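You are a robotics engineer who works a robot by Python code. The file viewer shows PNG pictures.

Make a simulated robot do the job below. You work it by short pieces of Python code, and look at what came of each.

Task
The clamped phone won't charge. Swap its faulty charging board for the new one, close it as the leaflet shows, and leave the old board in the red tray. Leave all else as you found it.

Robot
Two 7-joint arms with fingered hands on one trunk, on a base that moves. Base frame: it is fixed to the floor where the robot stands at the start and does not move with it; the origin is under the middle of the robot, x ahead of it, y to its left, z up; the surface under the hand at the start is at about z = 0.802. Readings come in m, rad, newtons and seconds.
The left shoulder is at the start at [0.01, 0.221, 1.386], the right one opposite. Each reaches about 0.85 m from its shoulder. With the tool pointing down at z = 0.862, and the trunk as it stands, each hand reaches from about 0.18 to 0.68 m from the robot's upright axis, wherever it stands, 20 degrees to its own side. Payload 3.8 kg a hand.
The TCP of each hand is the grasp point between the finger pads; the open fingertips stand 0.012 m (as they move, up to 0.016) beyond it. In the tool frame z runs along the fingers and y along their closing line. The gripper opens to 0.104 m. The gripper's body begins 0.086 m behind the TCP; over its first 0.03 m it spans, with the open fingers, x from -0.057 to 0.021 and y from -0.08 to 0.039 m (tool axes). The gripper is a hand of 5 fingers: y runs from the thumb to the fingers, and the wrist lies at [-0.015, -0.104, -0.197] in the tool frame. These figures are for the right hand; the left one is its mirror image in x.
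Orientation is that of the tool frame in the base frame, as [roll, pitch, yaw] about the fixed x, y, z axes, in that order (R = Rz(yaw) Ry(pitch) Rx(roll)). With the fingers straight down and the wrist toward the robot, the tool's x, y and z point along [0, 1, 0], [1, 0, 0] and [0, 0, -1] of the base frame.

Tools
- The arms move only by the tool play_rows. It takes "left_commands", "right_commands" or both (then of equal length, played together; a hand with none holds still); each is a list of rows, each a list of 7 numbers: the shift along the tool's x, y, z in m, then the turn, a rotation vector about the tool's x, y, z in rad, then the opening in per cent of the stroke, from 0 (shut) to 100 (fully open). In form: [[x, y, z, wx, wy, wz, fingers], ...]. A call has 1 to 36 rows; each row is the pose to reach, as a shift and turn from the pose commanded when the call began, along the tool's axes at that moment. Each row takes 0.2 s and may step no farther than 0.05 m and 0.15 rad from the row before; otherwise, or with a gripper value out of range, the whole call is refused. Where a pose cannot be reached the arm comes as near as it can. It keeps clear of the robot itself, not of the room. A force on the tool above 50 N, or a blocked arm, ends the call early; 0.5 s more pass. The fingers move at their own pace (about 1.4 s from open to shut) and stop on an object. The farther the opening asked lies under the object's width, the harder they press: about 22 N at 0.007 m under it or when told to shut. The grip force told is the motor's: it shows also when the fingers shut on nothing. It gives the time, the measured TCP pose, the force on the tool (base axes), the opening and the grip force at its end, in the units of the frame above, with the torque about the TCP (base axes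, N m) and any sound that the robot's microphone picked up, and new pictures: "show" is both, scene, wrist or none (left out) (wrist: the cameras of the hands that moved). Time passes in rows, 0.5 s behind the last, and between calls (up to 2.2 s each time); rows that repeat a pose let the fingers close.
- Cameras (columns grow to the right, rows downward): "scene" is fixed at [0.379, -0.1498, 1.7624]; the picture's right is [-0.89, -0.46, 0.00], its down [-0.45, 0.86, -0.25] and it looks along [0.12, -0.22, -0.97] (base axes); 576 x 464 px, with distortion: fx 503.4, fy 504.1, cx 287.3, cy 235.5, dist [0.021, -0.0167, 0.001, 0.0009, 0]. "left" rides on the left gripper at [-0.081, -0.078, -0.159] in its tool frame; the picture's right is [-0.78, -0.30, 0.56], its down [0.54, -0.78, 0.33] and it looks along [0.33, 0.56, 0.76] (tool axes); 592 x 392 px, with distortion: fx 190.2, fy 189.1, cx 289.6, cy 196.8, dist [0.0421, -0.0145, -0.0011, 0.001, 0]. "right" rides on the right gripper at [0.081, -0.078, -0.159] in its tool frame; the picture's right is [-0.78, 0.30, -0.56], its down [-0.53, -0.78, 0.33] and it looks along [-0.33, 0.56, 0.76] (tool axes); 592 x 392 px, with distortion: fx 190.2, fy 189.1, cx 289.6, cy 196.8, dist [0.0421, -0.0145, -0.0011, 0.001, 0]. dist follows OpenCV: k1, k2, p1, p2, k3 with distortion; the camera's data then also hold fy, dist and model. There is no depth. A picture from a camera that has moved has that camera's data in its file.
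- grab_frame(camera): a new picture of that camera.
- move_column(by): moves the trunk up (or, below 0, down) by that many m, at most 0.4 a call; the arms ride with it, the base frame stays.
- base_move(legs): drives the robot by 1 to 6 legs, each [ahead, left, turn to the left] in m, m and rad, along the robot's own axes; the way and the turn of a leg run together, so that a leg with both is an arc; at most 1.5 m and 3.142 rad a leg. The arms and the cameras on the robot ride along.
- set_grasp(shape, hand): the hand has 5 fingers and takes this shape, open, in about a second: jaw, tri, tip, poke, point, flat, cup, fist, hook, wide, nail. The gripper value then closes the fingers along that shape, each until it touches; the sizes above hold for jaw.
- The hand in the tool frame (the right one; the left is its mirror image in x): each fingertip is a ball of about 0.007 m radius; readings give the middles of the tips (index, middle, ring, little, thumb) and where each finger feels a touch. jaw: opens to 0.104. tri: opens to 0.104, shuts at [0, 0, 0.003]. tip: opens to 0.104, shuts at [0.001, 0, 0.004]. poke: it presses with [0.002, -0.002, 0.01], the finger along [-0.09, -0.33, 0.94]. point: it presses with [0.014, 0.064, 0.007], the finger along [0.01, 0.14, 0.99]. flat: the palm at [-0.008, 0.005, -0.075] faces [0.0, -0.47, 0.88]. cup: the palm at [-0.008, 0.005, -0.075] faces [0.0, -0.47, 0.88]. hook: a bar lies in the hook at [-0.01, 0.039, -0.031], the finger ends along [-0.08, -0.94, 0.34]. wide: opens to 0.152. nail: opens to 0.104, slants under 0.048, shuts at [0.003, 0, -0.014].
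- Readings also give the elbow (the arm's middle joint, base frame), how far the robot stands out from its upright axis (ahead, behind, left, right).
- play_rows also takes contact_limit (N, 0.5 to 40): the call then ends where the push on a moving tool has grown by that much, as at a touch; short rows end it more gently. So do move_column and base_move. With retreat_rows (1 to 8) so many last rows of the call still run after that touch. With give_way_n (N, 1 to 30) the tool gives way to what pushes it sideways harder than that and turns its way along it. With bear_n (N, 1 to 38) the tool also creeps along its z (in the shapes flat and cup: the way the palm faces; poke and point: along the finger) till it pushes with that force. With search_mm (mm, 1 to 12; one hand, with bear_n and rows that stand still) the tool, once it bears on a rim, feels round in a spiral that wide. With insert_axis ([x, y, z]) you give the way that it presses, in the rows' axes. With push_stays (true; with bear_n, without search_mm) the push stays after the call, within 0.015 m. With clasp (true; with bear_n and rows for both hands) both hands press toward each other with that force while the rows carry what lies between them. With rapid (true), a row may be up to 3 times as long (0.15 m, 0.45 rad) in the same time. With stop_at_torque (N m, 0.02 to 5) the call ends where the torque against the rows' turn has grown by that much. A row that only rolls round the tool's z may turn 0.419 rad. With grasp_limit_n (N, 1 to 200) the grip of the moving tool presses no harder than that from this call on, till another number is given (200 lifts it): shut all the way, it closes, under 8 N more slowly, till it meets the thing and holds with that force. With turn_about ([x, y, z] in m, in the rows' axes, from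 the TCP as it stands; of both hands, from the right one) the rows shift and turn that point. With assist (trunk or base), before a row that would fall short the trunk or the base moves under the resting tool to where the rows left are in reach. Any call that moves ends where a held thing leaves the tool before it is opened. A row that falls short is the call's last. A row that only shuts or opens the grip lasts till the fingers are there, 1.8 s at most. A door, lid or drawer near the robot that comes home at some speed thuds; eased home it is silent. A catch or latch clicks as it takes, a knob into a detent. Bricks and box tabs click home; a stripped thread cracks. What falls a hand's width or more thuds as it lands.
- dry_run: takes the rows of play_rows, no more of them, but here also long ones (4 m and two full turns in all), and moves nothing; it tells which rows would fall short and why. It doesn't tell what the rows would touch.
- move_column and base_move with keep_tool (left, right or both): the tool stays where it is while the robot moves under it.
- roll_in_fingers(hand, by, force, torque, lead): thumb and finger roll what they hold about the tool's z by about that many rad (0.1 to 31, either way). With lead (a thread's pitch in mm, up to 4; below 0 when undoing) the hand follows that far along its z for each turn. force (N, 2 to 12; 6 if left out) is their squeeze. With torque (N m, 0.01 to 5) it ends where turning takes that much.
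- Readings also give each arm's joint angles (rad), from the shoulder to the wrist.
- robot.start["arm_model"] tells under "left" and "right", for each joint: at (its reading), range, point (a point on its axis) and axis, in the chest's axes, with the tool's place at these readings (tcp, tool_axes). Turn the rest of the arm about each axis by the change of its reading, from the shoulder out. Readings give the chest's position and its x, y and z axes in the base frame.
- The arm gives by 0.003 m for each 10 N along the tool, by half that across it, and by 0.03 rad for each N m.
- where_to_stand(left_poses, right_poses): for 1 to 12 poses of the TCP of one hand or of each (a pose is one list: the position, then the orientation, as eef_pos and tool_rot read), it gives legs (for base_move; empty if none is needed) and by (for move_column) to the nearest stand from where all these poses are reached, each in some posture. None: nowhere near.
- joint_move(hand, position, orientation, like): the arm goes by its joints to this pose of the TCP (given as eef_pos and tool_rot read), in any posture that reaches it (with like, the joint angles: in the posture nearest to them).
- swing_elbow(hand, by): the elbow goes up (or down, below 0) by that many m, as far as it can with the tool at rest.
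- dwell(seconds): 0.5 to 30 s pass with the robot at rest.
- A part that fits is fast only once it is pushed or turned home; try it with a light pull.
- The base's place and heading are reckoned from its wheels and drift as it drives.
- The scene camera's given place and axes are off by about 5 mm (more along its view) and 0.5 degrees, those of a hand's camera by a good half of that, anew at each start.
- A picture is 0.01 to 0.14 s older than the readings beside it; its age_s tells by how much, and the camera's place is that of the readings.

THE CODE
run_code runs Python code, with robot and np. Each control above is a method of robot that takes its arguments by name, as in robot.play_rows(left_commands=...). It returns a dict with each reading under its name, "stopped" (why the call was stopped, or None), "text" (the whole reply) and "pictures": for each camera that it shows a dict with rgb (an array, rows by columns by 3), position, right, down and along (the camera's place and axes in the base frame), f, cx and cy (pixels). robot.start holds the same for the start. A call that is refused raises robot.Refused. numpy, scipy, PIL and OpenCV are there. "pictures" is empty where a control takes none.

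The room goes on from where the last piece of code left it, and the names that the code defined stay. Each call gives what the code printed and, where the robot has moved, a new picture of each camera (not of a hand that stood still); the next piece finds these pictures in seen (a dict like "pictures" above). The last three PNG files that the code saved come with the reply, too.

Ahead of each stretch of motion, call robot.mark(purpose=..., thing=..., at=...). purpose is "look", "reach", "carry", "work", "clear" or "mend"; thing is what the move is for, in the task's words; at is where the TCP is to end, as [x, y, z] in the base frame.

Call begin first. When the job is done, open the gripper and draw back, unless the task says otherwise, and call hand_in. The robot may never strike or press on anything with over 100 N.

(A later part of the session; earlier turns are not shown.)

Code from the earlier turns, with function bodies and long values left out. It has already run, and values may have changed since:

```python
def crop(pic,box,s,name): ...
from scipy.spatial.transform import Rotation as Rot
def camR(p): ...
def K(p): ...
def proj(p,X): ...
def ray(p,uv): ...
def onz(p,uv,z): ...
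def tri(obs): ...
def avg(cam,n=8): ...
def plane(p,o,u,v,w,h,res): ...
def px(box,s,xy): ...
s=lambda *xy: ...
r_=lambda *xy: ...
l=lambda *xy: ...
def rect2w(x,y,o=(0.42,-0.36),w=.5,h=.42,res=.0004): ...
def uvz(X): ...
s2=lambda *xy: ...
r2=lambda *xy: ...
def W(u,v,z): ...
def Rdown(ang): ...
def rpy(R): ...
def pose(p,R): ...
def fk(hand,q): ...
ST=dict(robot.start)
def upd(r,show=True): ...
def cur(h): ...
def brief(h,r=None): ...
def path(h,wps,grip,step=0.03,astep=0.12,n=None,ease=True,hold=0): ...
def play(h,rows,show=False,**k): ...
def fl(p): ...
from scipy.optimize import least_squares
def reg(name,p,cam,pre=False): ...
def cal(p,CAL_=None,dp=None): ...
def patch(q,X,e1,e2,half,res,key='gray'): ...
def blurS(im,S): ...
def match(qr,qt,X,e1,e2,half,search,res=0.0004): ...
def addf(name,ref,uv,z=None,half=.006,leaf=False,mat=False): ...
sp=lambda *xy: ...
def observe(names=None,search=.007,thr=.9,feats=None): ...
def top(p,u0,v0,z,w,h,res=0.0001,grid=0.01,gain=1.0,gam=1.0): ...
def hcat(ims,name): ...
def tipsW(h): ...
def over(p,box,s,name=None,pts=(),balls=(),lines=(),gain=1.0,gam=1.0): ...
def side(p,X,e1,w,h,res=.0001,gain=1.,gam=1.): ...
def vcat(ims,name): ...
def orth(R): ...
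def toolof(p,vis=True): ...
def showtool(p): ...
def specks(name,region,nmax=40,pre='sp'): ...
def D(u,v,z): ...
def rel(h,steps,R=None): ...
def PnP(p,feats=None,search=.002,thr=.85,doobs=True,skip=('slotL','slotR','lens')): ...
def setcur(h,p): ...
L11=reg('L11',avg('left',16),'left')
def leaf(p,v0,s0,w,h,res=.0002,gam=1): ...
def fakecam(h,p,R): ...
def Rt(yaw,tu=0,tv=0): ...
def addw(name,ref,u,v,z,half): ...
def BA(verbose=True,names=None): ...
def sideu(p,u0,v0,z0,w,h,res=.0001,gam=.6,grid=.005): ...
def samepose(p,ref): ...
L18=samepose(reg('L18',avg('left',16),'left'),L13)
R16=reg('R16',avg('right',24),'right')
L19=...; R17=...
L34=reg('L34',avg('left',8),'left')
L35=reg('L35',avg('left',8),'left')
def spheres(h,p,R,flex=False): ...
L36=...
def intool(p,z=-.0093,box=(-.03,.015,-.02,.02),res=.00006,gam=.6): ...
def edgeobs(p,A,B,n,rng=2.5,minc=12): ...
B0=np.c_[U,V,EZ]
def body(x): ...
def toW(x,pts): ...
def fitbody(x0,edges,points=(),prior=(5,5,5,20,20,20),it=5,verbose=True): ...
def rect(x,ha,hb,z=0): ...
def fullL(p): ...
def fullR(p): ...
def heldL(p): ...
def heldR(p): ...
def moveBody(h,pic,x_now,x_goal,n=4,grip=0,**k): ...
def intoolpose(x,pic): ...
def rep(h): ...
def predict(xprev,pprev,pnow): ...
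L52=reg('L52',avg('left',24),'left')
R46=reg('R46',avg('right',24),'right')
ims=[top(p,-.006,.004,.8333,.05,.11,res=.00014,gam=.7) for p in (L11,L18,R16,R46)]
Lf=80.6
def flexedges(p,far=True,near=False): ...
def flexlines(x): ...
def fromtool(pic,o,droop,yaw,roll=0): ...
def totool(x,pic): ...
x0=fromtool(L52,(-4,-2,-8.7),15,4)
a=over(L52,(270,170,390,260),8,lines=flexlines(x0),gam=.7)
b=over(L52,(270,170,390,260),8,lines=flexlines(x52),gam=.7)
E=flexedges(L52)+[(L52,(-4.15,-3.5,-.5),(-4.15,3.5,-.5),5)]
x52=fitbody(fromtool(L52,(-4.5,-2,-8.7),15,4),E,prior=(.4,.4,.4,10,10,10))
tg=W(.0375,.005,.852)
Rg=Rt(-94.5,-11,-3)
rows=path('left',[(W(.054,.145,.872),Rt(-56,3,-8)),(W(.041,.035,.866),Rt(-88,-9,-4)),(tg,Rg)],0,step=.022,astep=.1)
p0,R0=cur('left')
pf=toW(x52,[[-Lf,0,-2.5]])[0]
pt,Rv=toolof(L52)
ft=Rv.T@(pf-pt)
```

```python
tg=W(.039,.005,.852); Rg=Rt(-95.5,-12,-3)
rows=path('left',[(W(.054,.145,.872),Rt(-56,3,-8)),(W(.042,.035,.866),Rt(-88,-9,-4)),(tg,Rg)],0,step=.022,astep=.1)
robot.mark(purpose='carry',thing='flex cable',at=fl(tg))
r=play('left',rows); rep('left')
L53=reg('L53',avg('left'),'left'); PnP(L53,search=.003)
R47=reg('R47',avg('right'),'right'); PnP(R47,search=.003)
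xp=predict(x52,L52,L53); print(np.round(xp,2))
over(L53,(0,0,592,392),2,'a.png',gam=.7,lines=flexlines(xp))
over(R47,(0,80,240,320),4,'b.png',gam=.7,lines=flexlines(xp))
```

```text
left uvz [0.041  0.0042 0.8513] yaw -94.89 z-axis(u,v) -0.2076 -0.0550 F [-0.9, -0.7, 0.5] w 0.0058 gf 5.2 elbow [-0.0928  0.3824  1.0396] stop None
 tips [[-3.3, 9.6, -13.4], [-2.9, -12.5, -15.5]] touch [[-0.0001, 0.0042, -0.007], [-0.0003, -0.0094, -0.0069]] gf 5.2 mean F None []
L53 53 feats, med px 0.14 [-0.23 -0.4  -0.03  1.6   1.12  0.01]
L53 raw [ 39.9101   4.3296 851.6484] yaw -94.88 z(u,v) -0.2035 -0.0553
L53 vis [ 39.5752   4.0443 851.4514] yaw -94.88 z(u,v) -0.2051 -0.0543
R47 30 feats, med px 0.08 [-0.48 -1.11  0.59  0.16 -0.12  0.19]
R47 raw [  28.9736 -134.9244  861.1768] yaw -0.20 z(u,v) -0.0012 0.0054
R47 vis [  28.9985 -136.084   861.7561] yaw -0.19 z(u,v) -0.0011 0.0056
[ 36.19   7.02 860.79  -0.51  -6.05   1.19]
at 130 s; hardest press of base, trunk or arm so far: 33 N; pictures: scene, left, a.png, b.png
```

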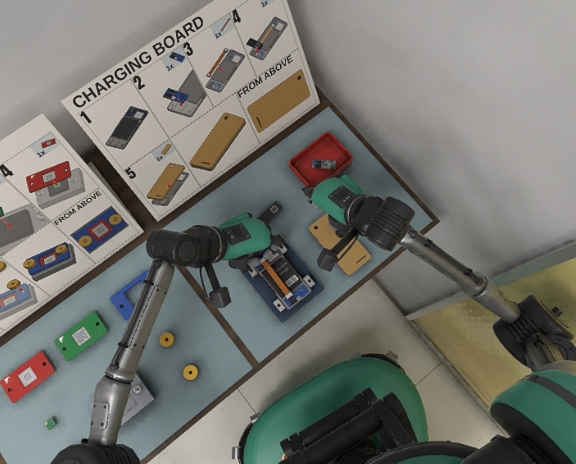

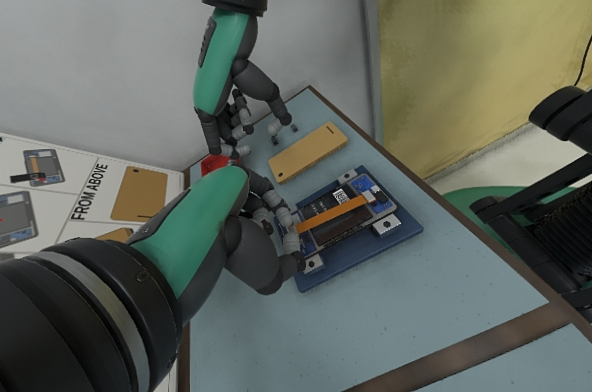

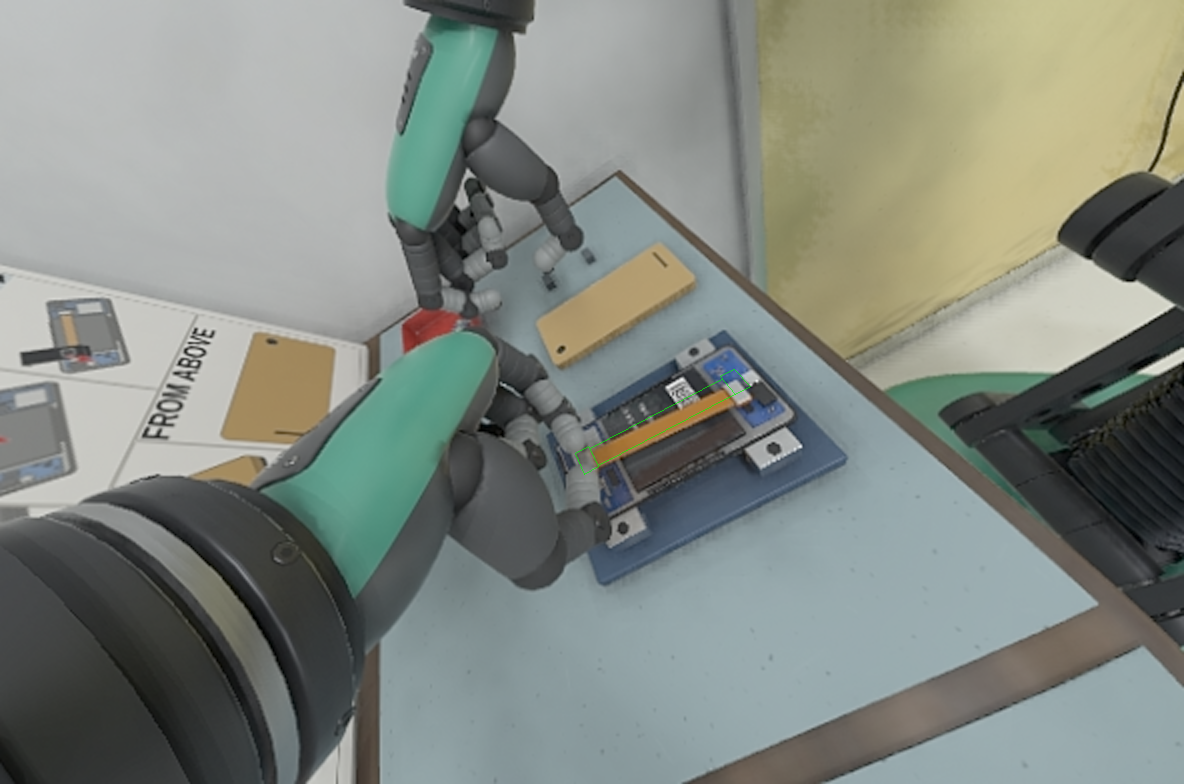

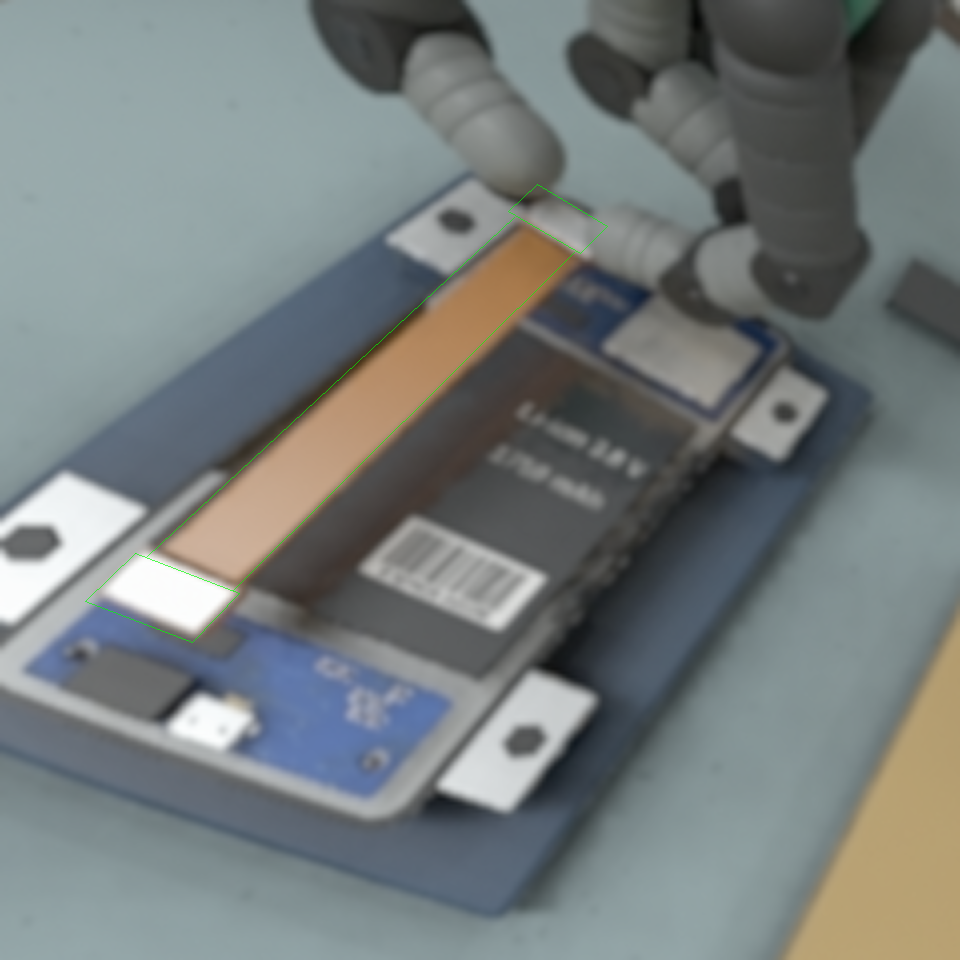

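```python
def fE(p,far=True,nearp=False,strip=(-12,-72)):
    E=[(p,(strip[0],5.2,-.7),(strip[1],5.2,-.7),20),(p,(strip[0],-5.2,-.7),(strip[1],-5.2,-.7),20),(p,(-4.0,-3.5,-.3),(-4.0,3.5,-.3),5)]
    if far: E+=[(p,(-Lf+3.85,-4,0),(-Lf+3.85,4,0),5),(p,(-Lf-3.85,-4,0),(-Lf-3.85,4,0),5),(p,(-Lf-2.5,-6.25,0),(-Lf+2.5,-6.25,0),4),(p,(-Lf-2.5,6.25,0),(-Lf+2.5,6.25,0),4)]
    return E
xs=fitbody([34.5,6.4,833.3,0,0,-.55],fE(L18)+fE(R16)+fE(R17)+fE(L19))
print('seat',uvz(toW(xs,[[0,0,0],[-Lf,0,0]]))*1e3)
x0=xp.copy(); x0[1]-=1.; x0[2]-=1.5; x0[4]-=1;x0[5]-=2
xa=fitbody(x0,fE(L53)+fE(R47),it=7); print(uvz(toW(xa,[[0,0,0],[-Lf,0,0]]))*1e3, totool(xa,L53))
a=over(L53,(280,170,400,260),8,lines=flexlines(xa),gam=.7); b=over(R47,(10,115,170,250),5.333,lines=flexlines(xa),gam=.8); hcat([a,b],'a.png')
```

```text
pose [ 34.     6.5  833.39  -0.68  -0.24  -0.5 ] +- [0.04 0.05 0.09 0.35 0.09 0.05]
  res [0.09, -0.11, -0.91, 0.22, -0.58, 0.12, 0.1, 0.28, 0.03, -0.54, 0.77, -0.59, -0.18, -0.65, -0.42, -0.58, 0.98, 1.26, 0.06, 0.33, -0.04, 0.03, -0.06, 0.06, -0.29, -0.14, -0.16]
seat [[ 34.0036   6.4957 833.3939]
 [-46.5925   7.2024 833.0562]]
pose [ 37.1    6.28 858.53  -3.68  -8.25  -0.86] +- [0.08 0.06 0.14 0.53 0.16 0.07]
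  res [0.04, -0.08, -0.25, 0.75, 0.11, -0.07, 0.24, -0.07, 0.05, -0.44, 1.13, -0.26, 0.12, -0.24]
[[ 37.0955   6.2816 858.5315]
 [-42.6612   7.4764 846.964 ]] (array([-4.05, -1.5 , -6.53]), 'roll -0.2 droop 20.0 yaw 3.6')
at 130 s; hardest press of base, trunk or arm so far: 33 N; pictures: a.png
```

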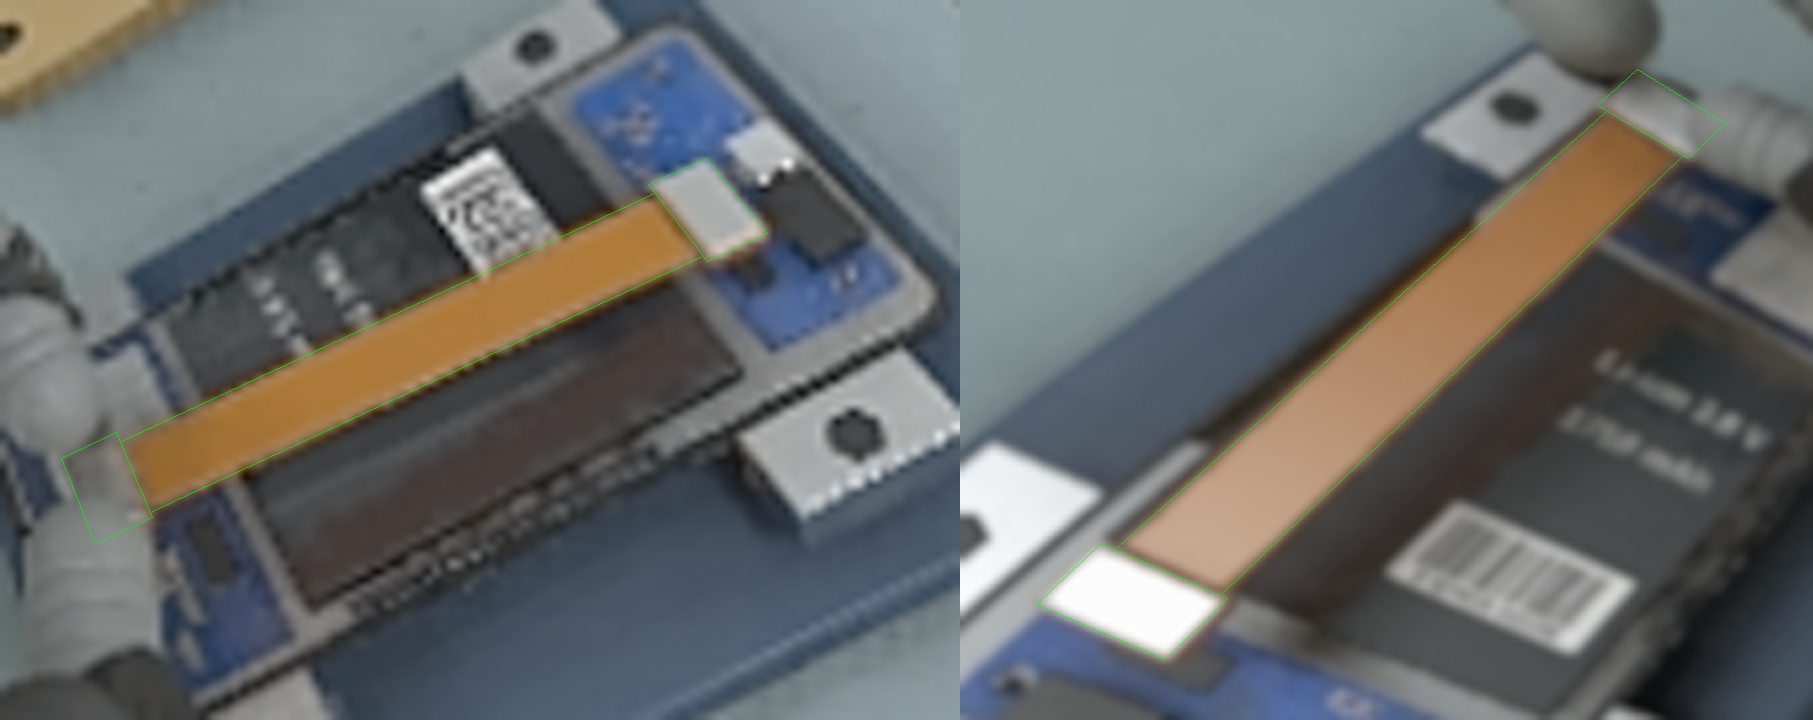

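```python
goal=[33.9,6.5,846.8,-1.0,-8.25,-.5]
robot.mark(purpose='carry',thing='flex cable',at=fl(W(.036,.0045,.826)))
r=moveBody('left',L53,xa,goal,n=4,grip=0); rep('left')
L54=reg('L54',avg('left'),'left'); PnP(L54,search=.003)
R48=reg('R48',avg('right'),'right'); PnP(R48,search=.003)
xp=predict(xa,L53,L54); print(np.round(xp,2))
xb=fitbody(xp,fE(L54)+fE(R48),it=7); print(uvz(toW(xb,[[0,0,0],[-Lf,0,0]]))*1e3, totool(xb,L54))
a=over(L54,(280,170,400,260),8,lines=flexlines(xb),gam=.7); b=over(R48,(10,125,170,260),5.333,lines=flexlines(xb),gam=.8); hcat([a,b],'a.png')
```

```text
left uvz [0.0359 0.0057 0.8398] yaw -94.42 z-axis(u,v) -0.2079 -0.0095 F [0.4, -0.7, -0.1] w 0.0059 gf 5.2 elbow [-0.0908  0.3776  1.0387] stop None
 tips [[-3.5, 8.9, -12.8], [-3.3, -14.6, -14.8]] touch [[0.0009, 0.0035, -0.0072], [-0.0003, -0.0092, -0.0068]] gf 5.2 mean F None []
L54 53 feats, med px 0.14 [-0.2  -0.04 -0.87 -0.33  0.09  1.25]
L54 raw [ 36.0892   4.7345 840.704 ] yaw -94.42 z(u,v) -0.2084 -0.0098
L54 vis [ 36.0398   4.614  839.8611] yaw -94.35 z(u,v) -0.2083 -0.0104
R48 28 feats, med px 0.07 [-0.48 -1.04  0.77  0.07  0.26  0.1 ]
R48 raw [  28.9795 -134.9747  861.0402] yaw -0.20 z(u,v) -0.0014 0.0057
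R48 vis [  28.9196 -136.1154  861.7976] yaw -0.19 z(u,v) -0.0016 0.0056
[ 33.57   6.5  847.05  -0.97  -8.01  -0.74]
pose [ 33.54   6.45 846.84  -1.23  -7.78   0.17] +- [0.07 0.06 0.14 0.59 0.16 0.06]
  res [0.03, -0.08, -0.54, 0.76, 0.07, -0.04, 0.23, 0.06, 0.0, -0.53, 1.17, -0.16, 0.01, 0.07]
[[ 33.5386   6.4534 846.8442]
 [-46.3186   6.2195 835.9296]] (array([-4.03, -1.46, -6.33]), 'roll -0.6 droop 19.8 yaw 4.5')
at 131 s; hardest press of base, trunk or arm so far: 33 N; pictures: scene, left, a.png
```

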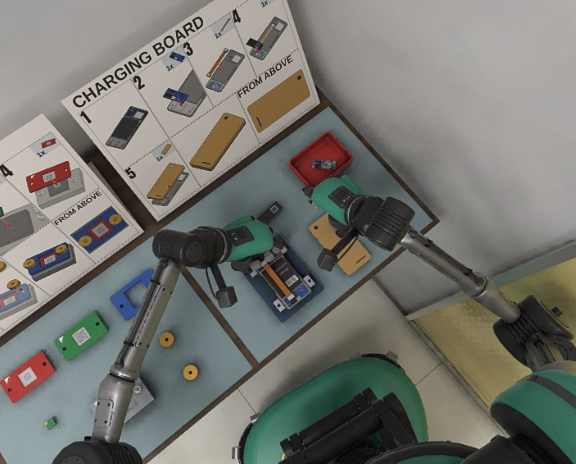

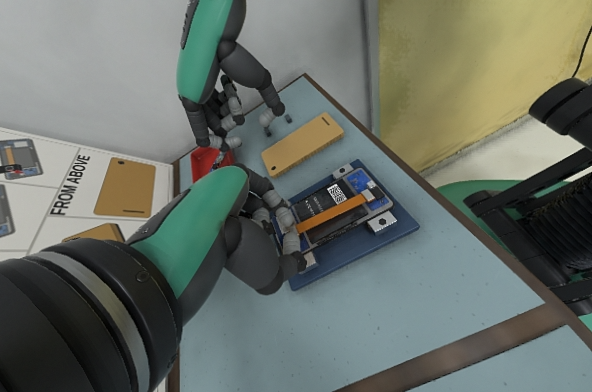

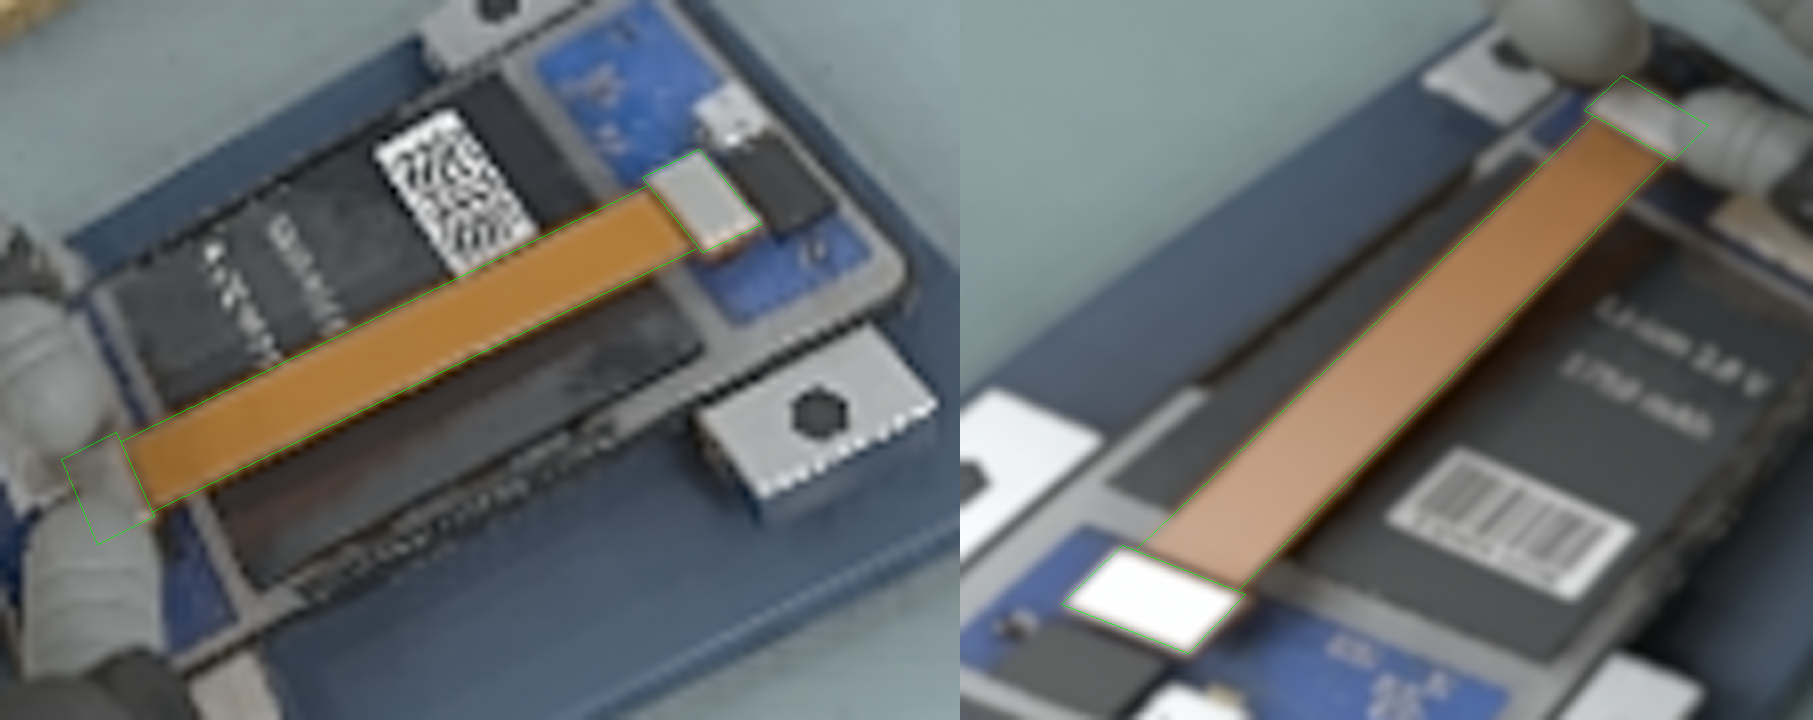

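```python
setcur('left',L54)
robot.mark(purpose='carry',thing='flex cable',at=fl(W(.0365,.0046,.829)))
rows=rel('left',[(.4,0,-.6,0,-.7),(.55,0,-2,0,-.7),(.6,0,-5,0,-.7),(.7,0,-8.5,0,-.7),(.7,0,-10.5,0,-.7)])
r=play('left',rows); rep('left')
L55=reg('L55',avg('left'),'left'); PnP(L55,search=.003)
R49=reg('R49',avg('right'),'right'); PnP(R49,search=.003)
xp=predict(xb,L54,L55); print(np.round(xp,2)); xp[4]=-np.degrees((xp[2]-833.1)/80.6)
xc=fitbody(xp,fE(L55)+fE(R49),it=7); print(uvz(toW(xc,[[0,0,0],[-Lf,0,0]]))*1e3, totool(xc,L55))
a=over(L55,(280,160,400,250),8,lines=flexlines(xc),gam=.7); b=over(R49,(10,125,170,260),5.333,lines=flexlines(xc),gam=.8); hcat([a,b],'a.png')
```

```text
left uvz [0.0383 0.0058 0.829 ] yaw -94.90 z-axis(u,v) -0.2088 -0.0057 F [-0.1, 0.3, 0.6] w 0.0059 gf 5.2 elbow [-0.0916  0.3717  1.0344] stop None
 tips [[-3.5, 8.9, -12.8], [-3.3, -14.6, -14.8]] touch [[-0.0001, 0.0039, -0.0073], [0.0, -0.0087, -0.0071]] gf 5.2 mean F None []
L55 54 feats, med px 0.17 [ 0.28 -0.17 -0.87  0.79 -1.06  0.65]
L55 raw [ 36.7521   4.9305 830.0398] yaw -94.87 z(u,v) -0.2092 -0.0089
L55 vis [ 37.249    5.1161 829.0992] yaw -94.83 z(u,v) -0.2086 -0.0079
R49 28 feats, med px 0.07 [-0.47 -1.04  0.67 -0.01  0.11  0.06]
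R49 raw [  28.9819 -134.9811  861.0445] yaw -0.20 z(u,v) -0.0013 0.0056
R49 vis [  28.95   -136.1283  861.7117] yaw -0.20 z(u,v) -0.0014 0.0056
[ 34.76   6.97 836.08  -1.19  -7.77  -0.32]
pose [ 34.68   6.96 836.56  -1.4   -2.59  -0.05] +- [0.08 0.06 0.15 0.62 0.16 0.07]
  res [0.08, -0.14, -0.55, 0.72, 0.08, -0.15, 0.16, 0.04, -0.02, -0.19, 0.97, -0.32, 0.14, -0.19]
[[ 34.6782   6.9616 836.5601]
 [-45.8395   7.0274 832.9201]] (array([-4.21, -1.43, -6.78]), 'roll -0.9 droop 14.6 yaw 4.9')
at 132 s; hardest press of base, trunk or arm so far: 33 N; pictures: scene, left, a.png
```

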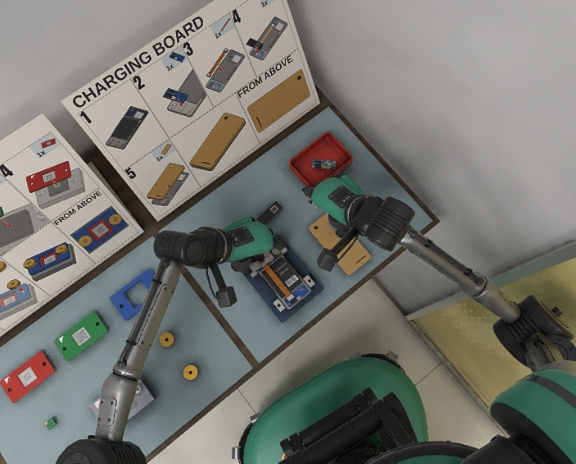

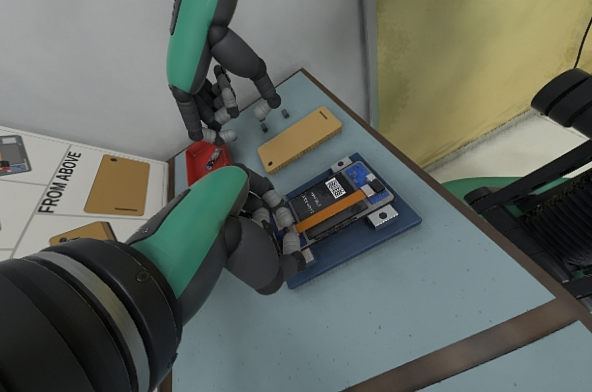

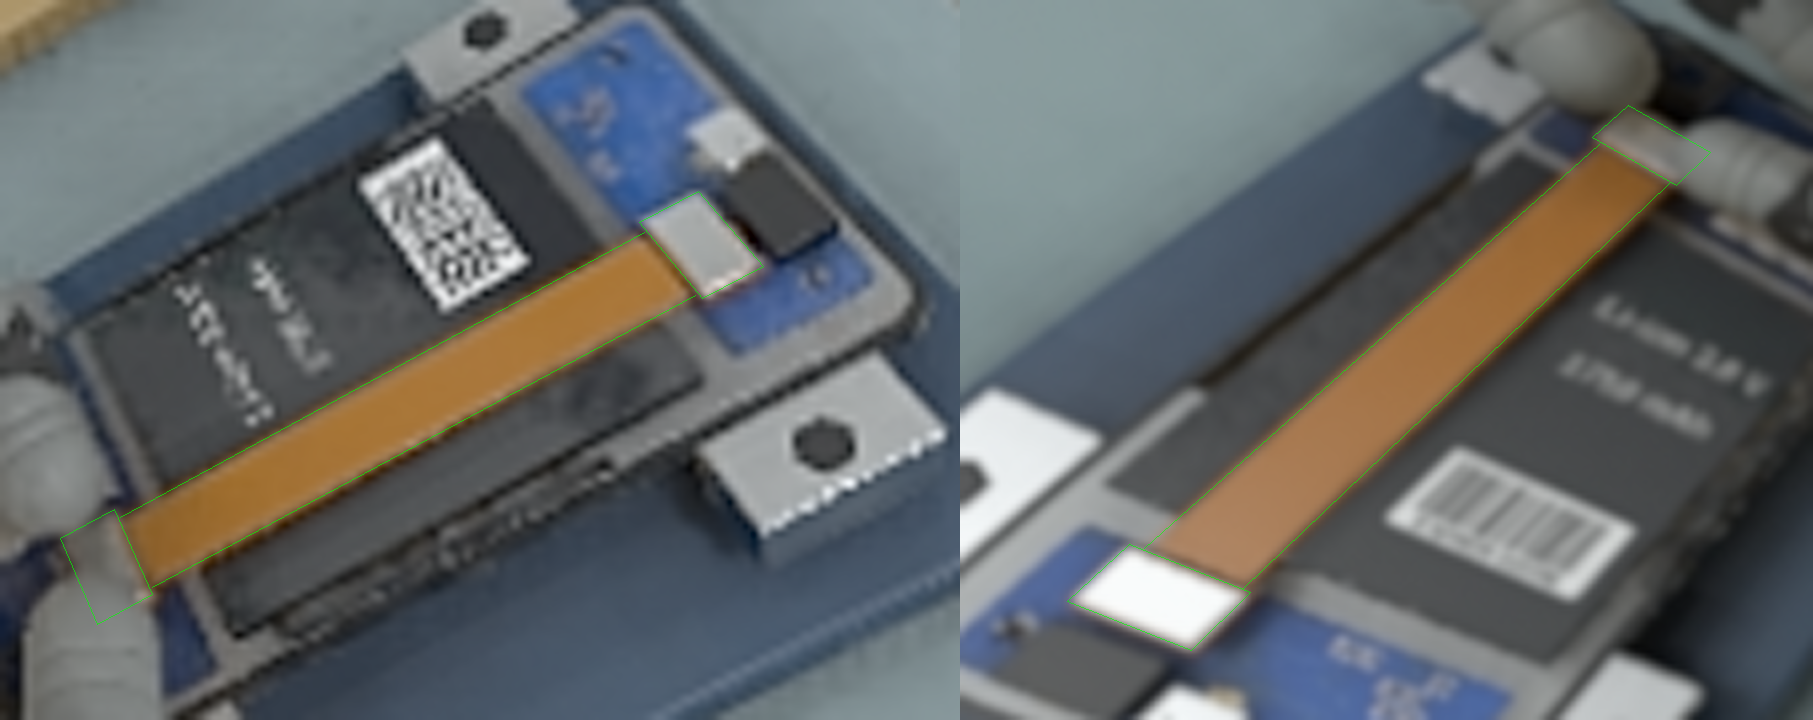

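```python
setcur('left',L55)
robot.mark(purpose='carry',thing='flex cable',at=fl(W(.0367,.0046,.825)))
rows=rel('left',[(-.45,-.4,-1.0,0,-.2),(-.55,-.45,-2.5,0,-.2),(-.55,-.45,-3.9,0,-.2)])
r=play('left',rows); rep('left')
L56=reg('L56',avg('left'),'left'); PnP(L56,search=.003)
R50=reg('R50',avg('right'),'right'); PnP(R50,search=.003)
xp=predict(xc,L55,L56); print(np.round(xp,2)); xp[2]=max(xp[2],833.3); xp[4]=-np.degrees((xp[2]-833.1)/80.6)
xd=fitbody(xp,fE(L56)+fE(R50),it=7); print(uvz(toW(xd,[[0,0,0],[-Lf,0,0]]))*1e3, totool(xd,L56))
a=over(L56,(280,160,400,250),8,lines=flexlines(xs),gam=.7); b=over(R50,(10,125,170,260),5.333,lines=flexlines(xs),gam=.8); hcat([a,b],'a.png')
```

```text
left uvz [0.0359 0.0055 0.8252] yaw -95.29 z-axis(u,v) -0.2089 -0.0053 F [0.5, -0.2, 0.2] w 0.0059 gf 3.0 elbow [-0.0931  0.3696  1.0325] stop None
 tips [[-4.3, 9.6, -12.8], [-2.6, -12.9, -14.4]] touch [[-0.0023, 0.0043, -0.0071], [-0.0011, -0.0089, -0.0083]] gf 3.0 mean F None []
L56 52 feats, med px 0.15 [-0.49 -0.83 -0.3   1.   -2.47 -0.46]
L56 raw [ 36.631    5.5796 826.0651] yaw -95.29 z(u,v) -0.2110 -0.0084
L56 vis [ 36.7943   4.9317 825.6719] yaw -95.32 z(u,v) -0.2092 -0.0065
R50 27 feats, med px 0.06 [-0.45 -1.02  0.74  0.07  0.24  0.02]
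R50 raw [  28.9944 -134.9755  861.0477] yaw -0.20 z(u,v) -0.0013 0.0056
R50 vis [  28.9498 -136.0909  861.7674] yaw -0.19 z(u,v) -0.0015 0.0056
[ 34.24   6.8  833.13  -1.42  -2.56  -0.53]
pose [ 33.92   7.09 833.7   -0.22   0.93  -0.38] +- [0.07 0.06 0.14 0.59 0.15 0.06]
  res [0.12, -0.13, -0.47, 0.57, -0.01, -0.09, 0.19, 0.05, -0.04, -0.06, 0.84, -0.42, 0.09, -0.12]
[[ 33.9179   7.0945 833.7   ]
 [-46.6696   7.6251 835.0151]] (array([-4.67, -1.67, -7.26]), 'roll 0.2 droop 11.1 yaw 5.1')
at 133 s; hardest press of base, trunk or arm so far: 33 N; pictures: scene, left, a.png
```

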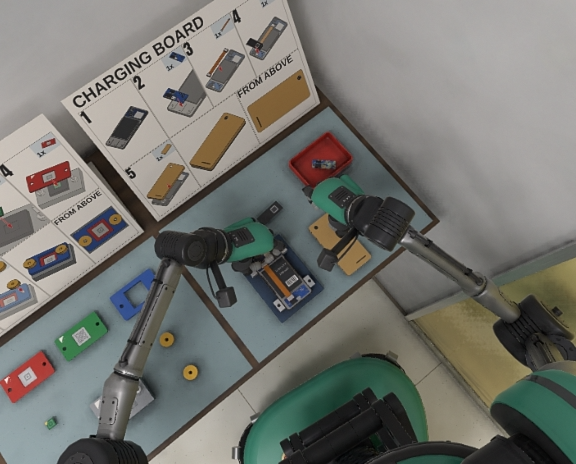

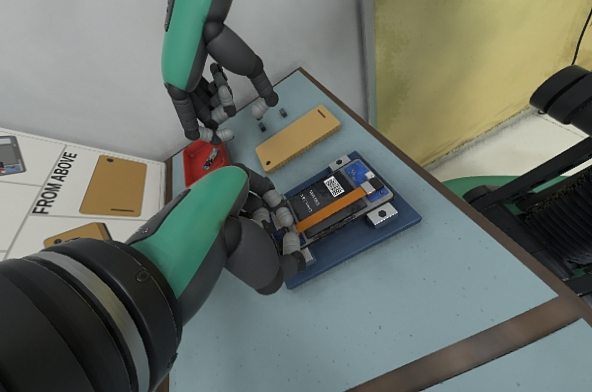

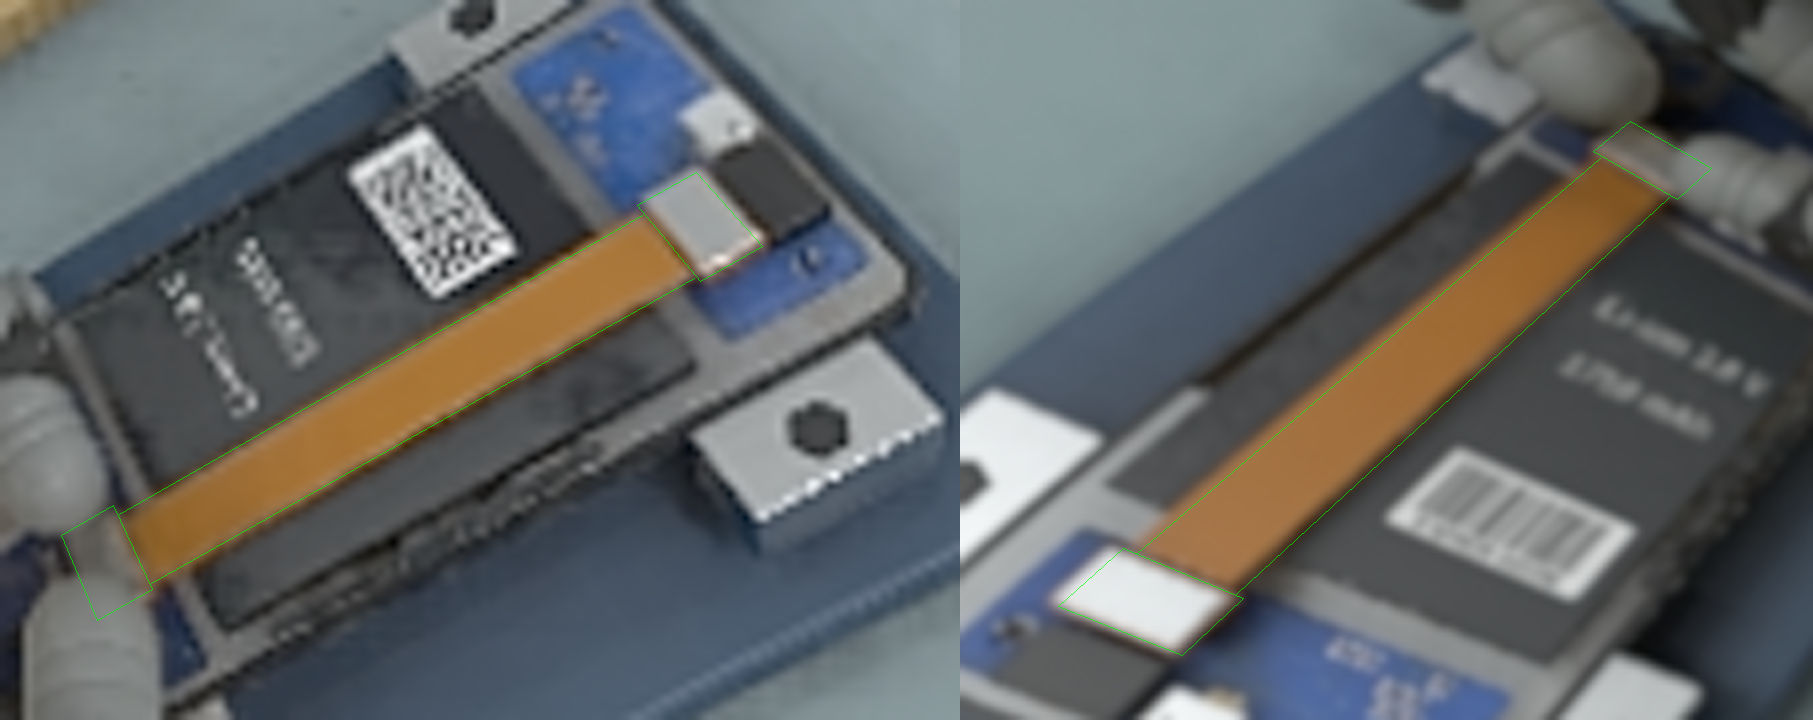

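```python
setcur('left',L56)
robot.mark(purpose='carry',thing='flex cable',at=fl(W(.0369,.0044,.826)))
rows=rel('left',[(.15,-.5,.4,0),(.15,-.5,.4,0),(.15,-.5,.4,15)])
r=play('left',rows); rep('left')
L57=reg('L57',avg('left'),'left'); PnP(L57,search=.003)
R51=reg('R51',avg('right'),'right'); PnP(R51,search=.003)
xe=fitbody(xs,fE(L57)+fE(R51),it=7); print(uvz(toW(xe,[[0,0,0],[-Lf,0,0]]))*1e3)
a=over(L57,(280,160,400,250),8,lines=flexlines(xs),gam=.7); b=over(R51,(10,125,170,260),5.333,lines=flexlines(xs),gam=.8); hcat([a,b],'a.png')
```

```text
left uvz [0.0359 0.0054 0.8253] yaw -95.40 z-axis(u,v) -0.2089 -0.0048 F [-0.4, 0.2, 0.5] w 0.0162 gf 0.0 elbow [-0.0931  0.3696  1.0325] stop None
 tips [[-2.5, 15.4, -13.5], [-1.7, -15.9, -15.4]] touch [[-0.0038, -0.0123, -0.0071]] gf 0.0 mean F [-0.07, 0.18, 0.25] []
L57 51 feats, med px 0.15 [-0.5  -0.87 -0.32  0.83 -2.35 -0.57]
L57 raw [ 36.6691   5.5835 826.1716] yaw -95.29 z(u,v) -0.2108 -0.0084
L57 vis [ 36.819    4.8559 825.7738] yaw -95.33 z(u,v) -0.2090 -0.0066
R51 28 feats, med px 0.07 [-0.42 -1.14  0.79  0.32  0.3   0.1 ]
R51 raw [  28.9795 -134.9747  861.0402] yaw -0.20 z(u,v) -0.0014 0.0057
R51 vis [  28.9875 -136.1493  861.7899] yaw -0.19 z(u,v) -0.0018 0.0059
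pose [ 31.09   8.66 825.65 -15.72  13.78   1.09] +- [0.09 0.12 0.21 1.04 0.23 0.13]
  res [0.14, -0.08, -0.11, 0.06, -0.13, 0.26, 0.07, 0.01, -0.84, -1.43, 0.57, -0.75, -0.21]
[[ 31.0939   8.6558 825.6549]
 [-47.1709   7.163  844.8576]]
at 135 s; hardest press of base, trunk or arm so far: 33 N; pictures: scene, left, a.png
```

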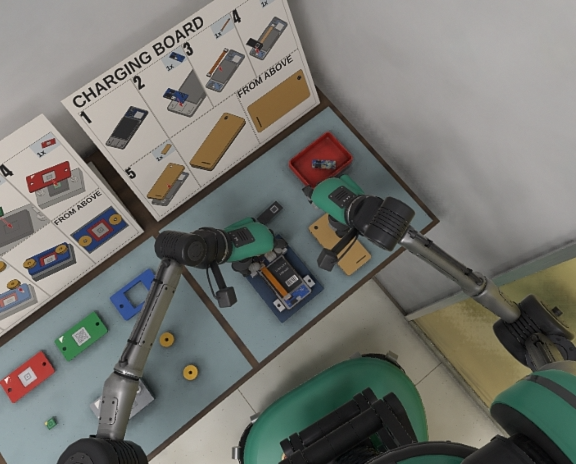

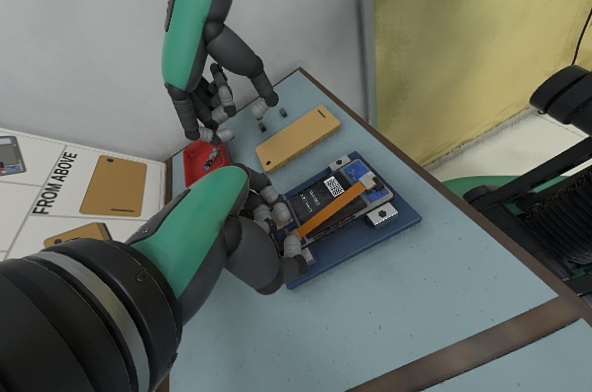

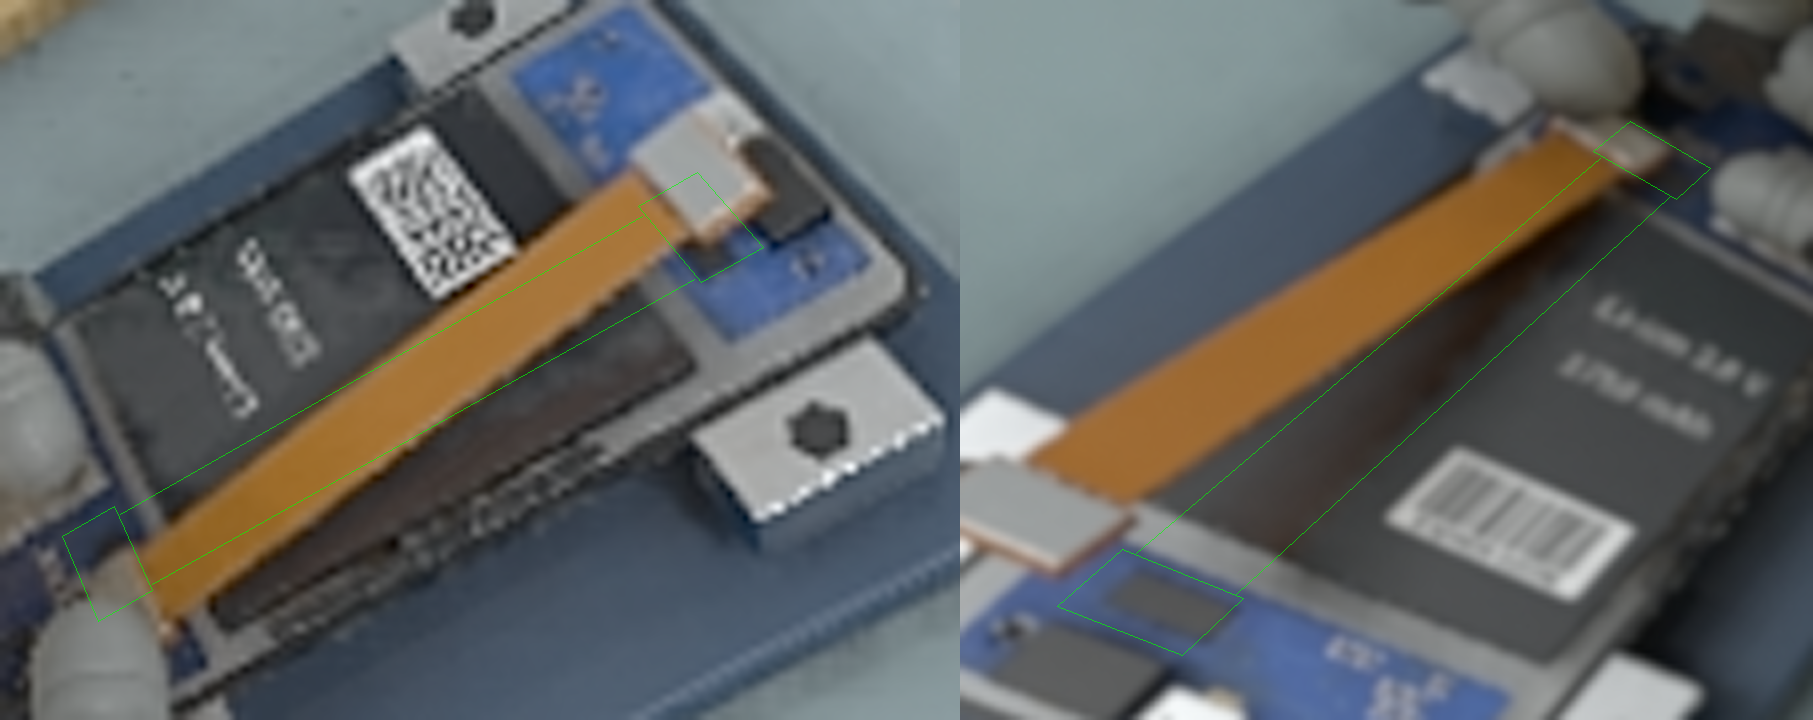

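```python
def pick(p,box,s,xy): return np.array(box[:2])+(np.array(xy,float)+.5)/s-.5
bL=(280,160,400,250); bR=(10,125,170,260)
pts=[(L57,[[-Lf+3.85,-6.25,0]],pick(L57,bL,8,(630,157)),.5),(L57,[[-Lf-3.85,-6.25,0]],pick(L57,bL,8,(692,113)),.5),(L57,[[-Lf-3.85,6.25,0]],pick(L57,bL,8,(760,180)),.5),(L57,[[-Lf+3.85,6.25,0]],pick(L57,bL,8,(698,228)),.5),
 (R51,[[-Lf-3.85,-6.25,0]],pick(R51,bR,5.333,(1060-960,563)),.5),(R51,[[-Lf+3.85,-6.25,0]],pick(R51,bR,5.333,(1130-960,511)),.5),
 (R51,[[-4,5.2,-.5]],pick(R51,bR,5.333,(1555-960,130)),.7),(R51,[[-4,-5.2,-.5]],pick(R51,bR,5.333,(1627-960,172)),.7),(L57,[[-4,-5.2,-.5]],pick(L57,bL,8,(138,552)),.7)]
def fitpts(x0,pts):
    s_=least_squares(lambda y:np.concatenate([(proj(cal(p),toW(y,P_))[0]-uv)/sg for p,P_,uv,sg in pts]),np.array(x0,float)); print(np.round(s_.x,2),np.round(s_.fun,1)); return s_.x
xe=fitpts([34,11,833,0,12,0],pts)
xe=fitbody(xe,fE(L57)+fE(R51),it=5); print(uvz(toW(xe,[[0,0,0],[-Lf,0,0]]))*1e3,totool(xe,L57))
pt,Rv=toolof(L57); tips=pt+np.array(ST['left_fingertips'])[[0,4]]@Rv.T; print('tips',uvz(tips)*1e3,'touch',uvz(pt+Rv@np.array([-0.0038,-0.0123,-0.0071]))*1e3)
a=over(L57,(270,160,400,260),7,lines=flexlines(xe),gam=.7,balls=tips); b=over(R51,(0,125,180,260),5.2,lines=flexlines(xe),gam=.8,balls=tips); hcat([a,b],'a.png')
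a=over(L57,(275,205,320,255),16,lines=flexlines(xe),gam=.6); b=over(R51,(100,125,170,175),16,lines=flexlines(xe),gam=.6); hcat([a,b],'b.png')
```

```text
[ 33.86  12.83 833.38   6.59  16.77  -0.33] [-1.  -0.  -1.  -1.2 -0.4  1.  -1.6  1.6 -2.3  1.7  1.3  0.2 -0.  -0.8 -0.5  0.2  0.3  0.3]
pose [ 33.71  12.84 833.63  -1.38  16.11  -0.29] +- [0.06 0.06 0.1  0.48 0.11 0.07]
  res [0.02, 0.11, -0.53, 0.49, 0.03, -0.15, 0.48, 0.0, 0.08, 0.05, -0.45, 0.58, 0.2, -0.09]
[[ 33.7059  12.8417 833.6311]
 [-43.7294  13.2309 855.9915]] (array([-5.43, -7.45, -7.09]), 'roll -0.9 droop -4.0 yaw 5.3')
tips [[ 35.7766 -10.142  839.9031]
 [ 39.859   20.9471 840.7635]] touch [[ 35.7457  17.5115 833.1782]]
at 135 s; hardest press of base, trunk or arm so far: 33 N; pictures: a.png, b.png
```

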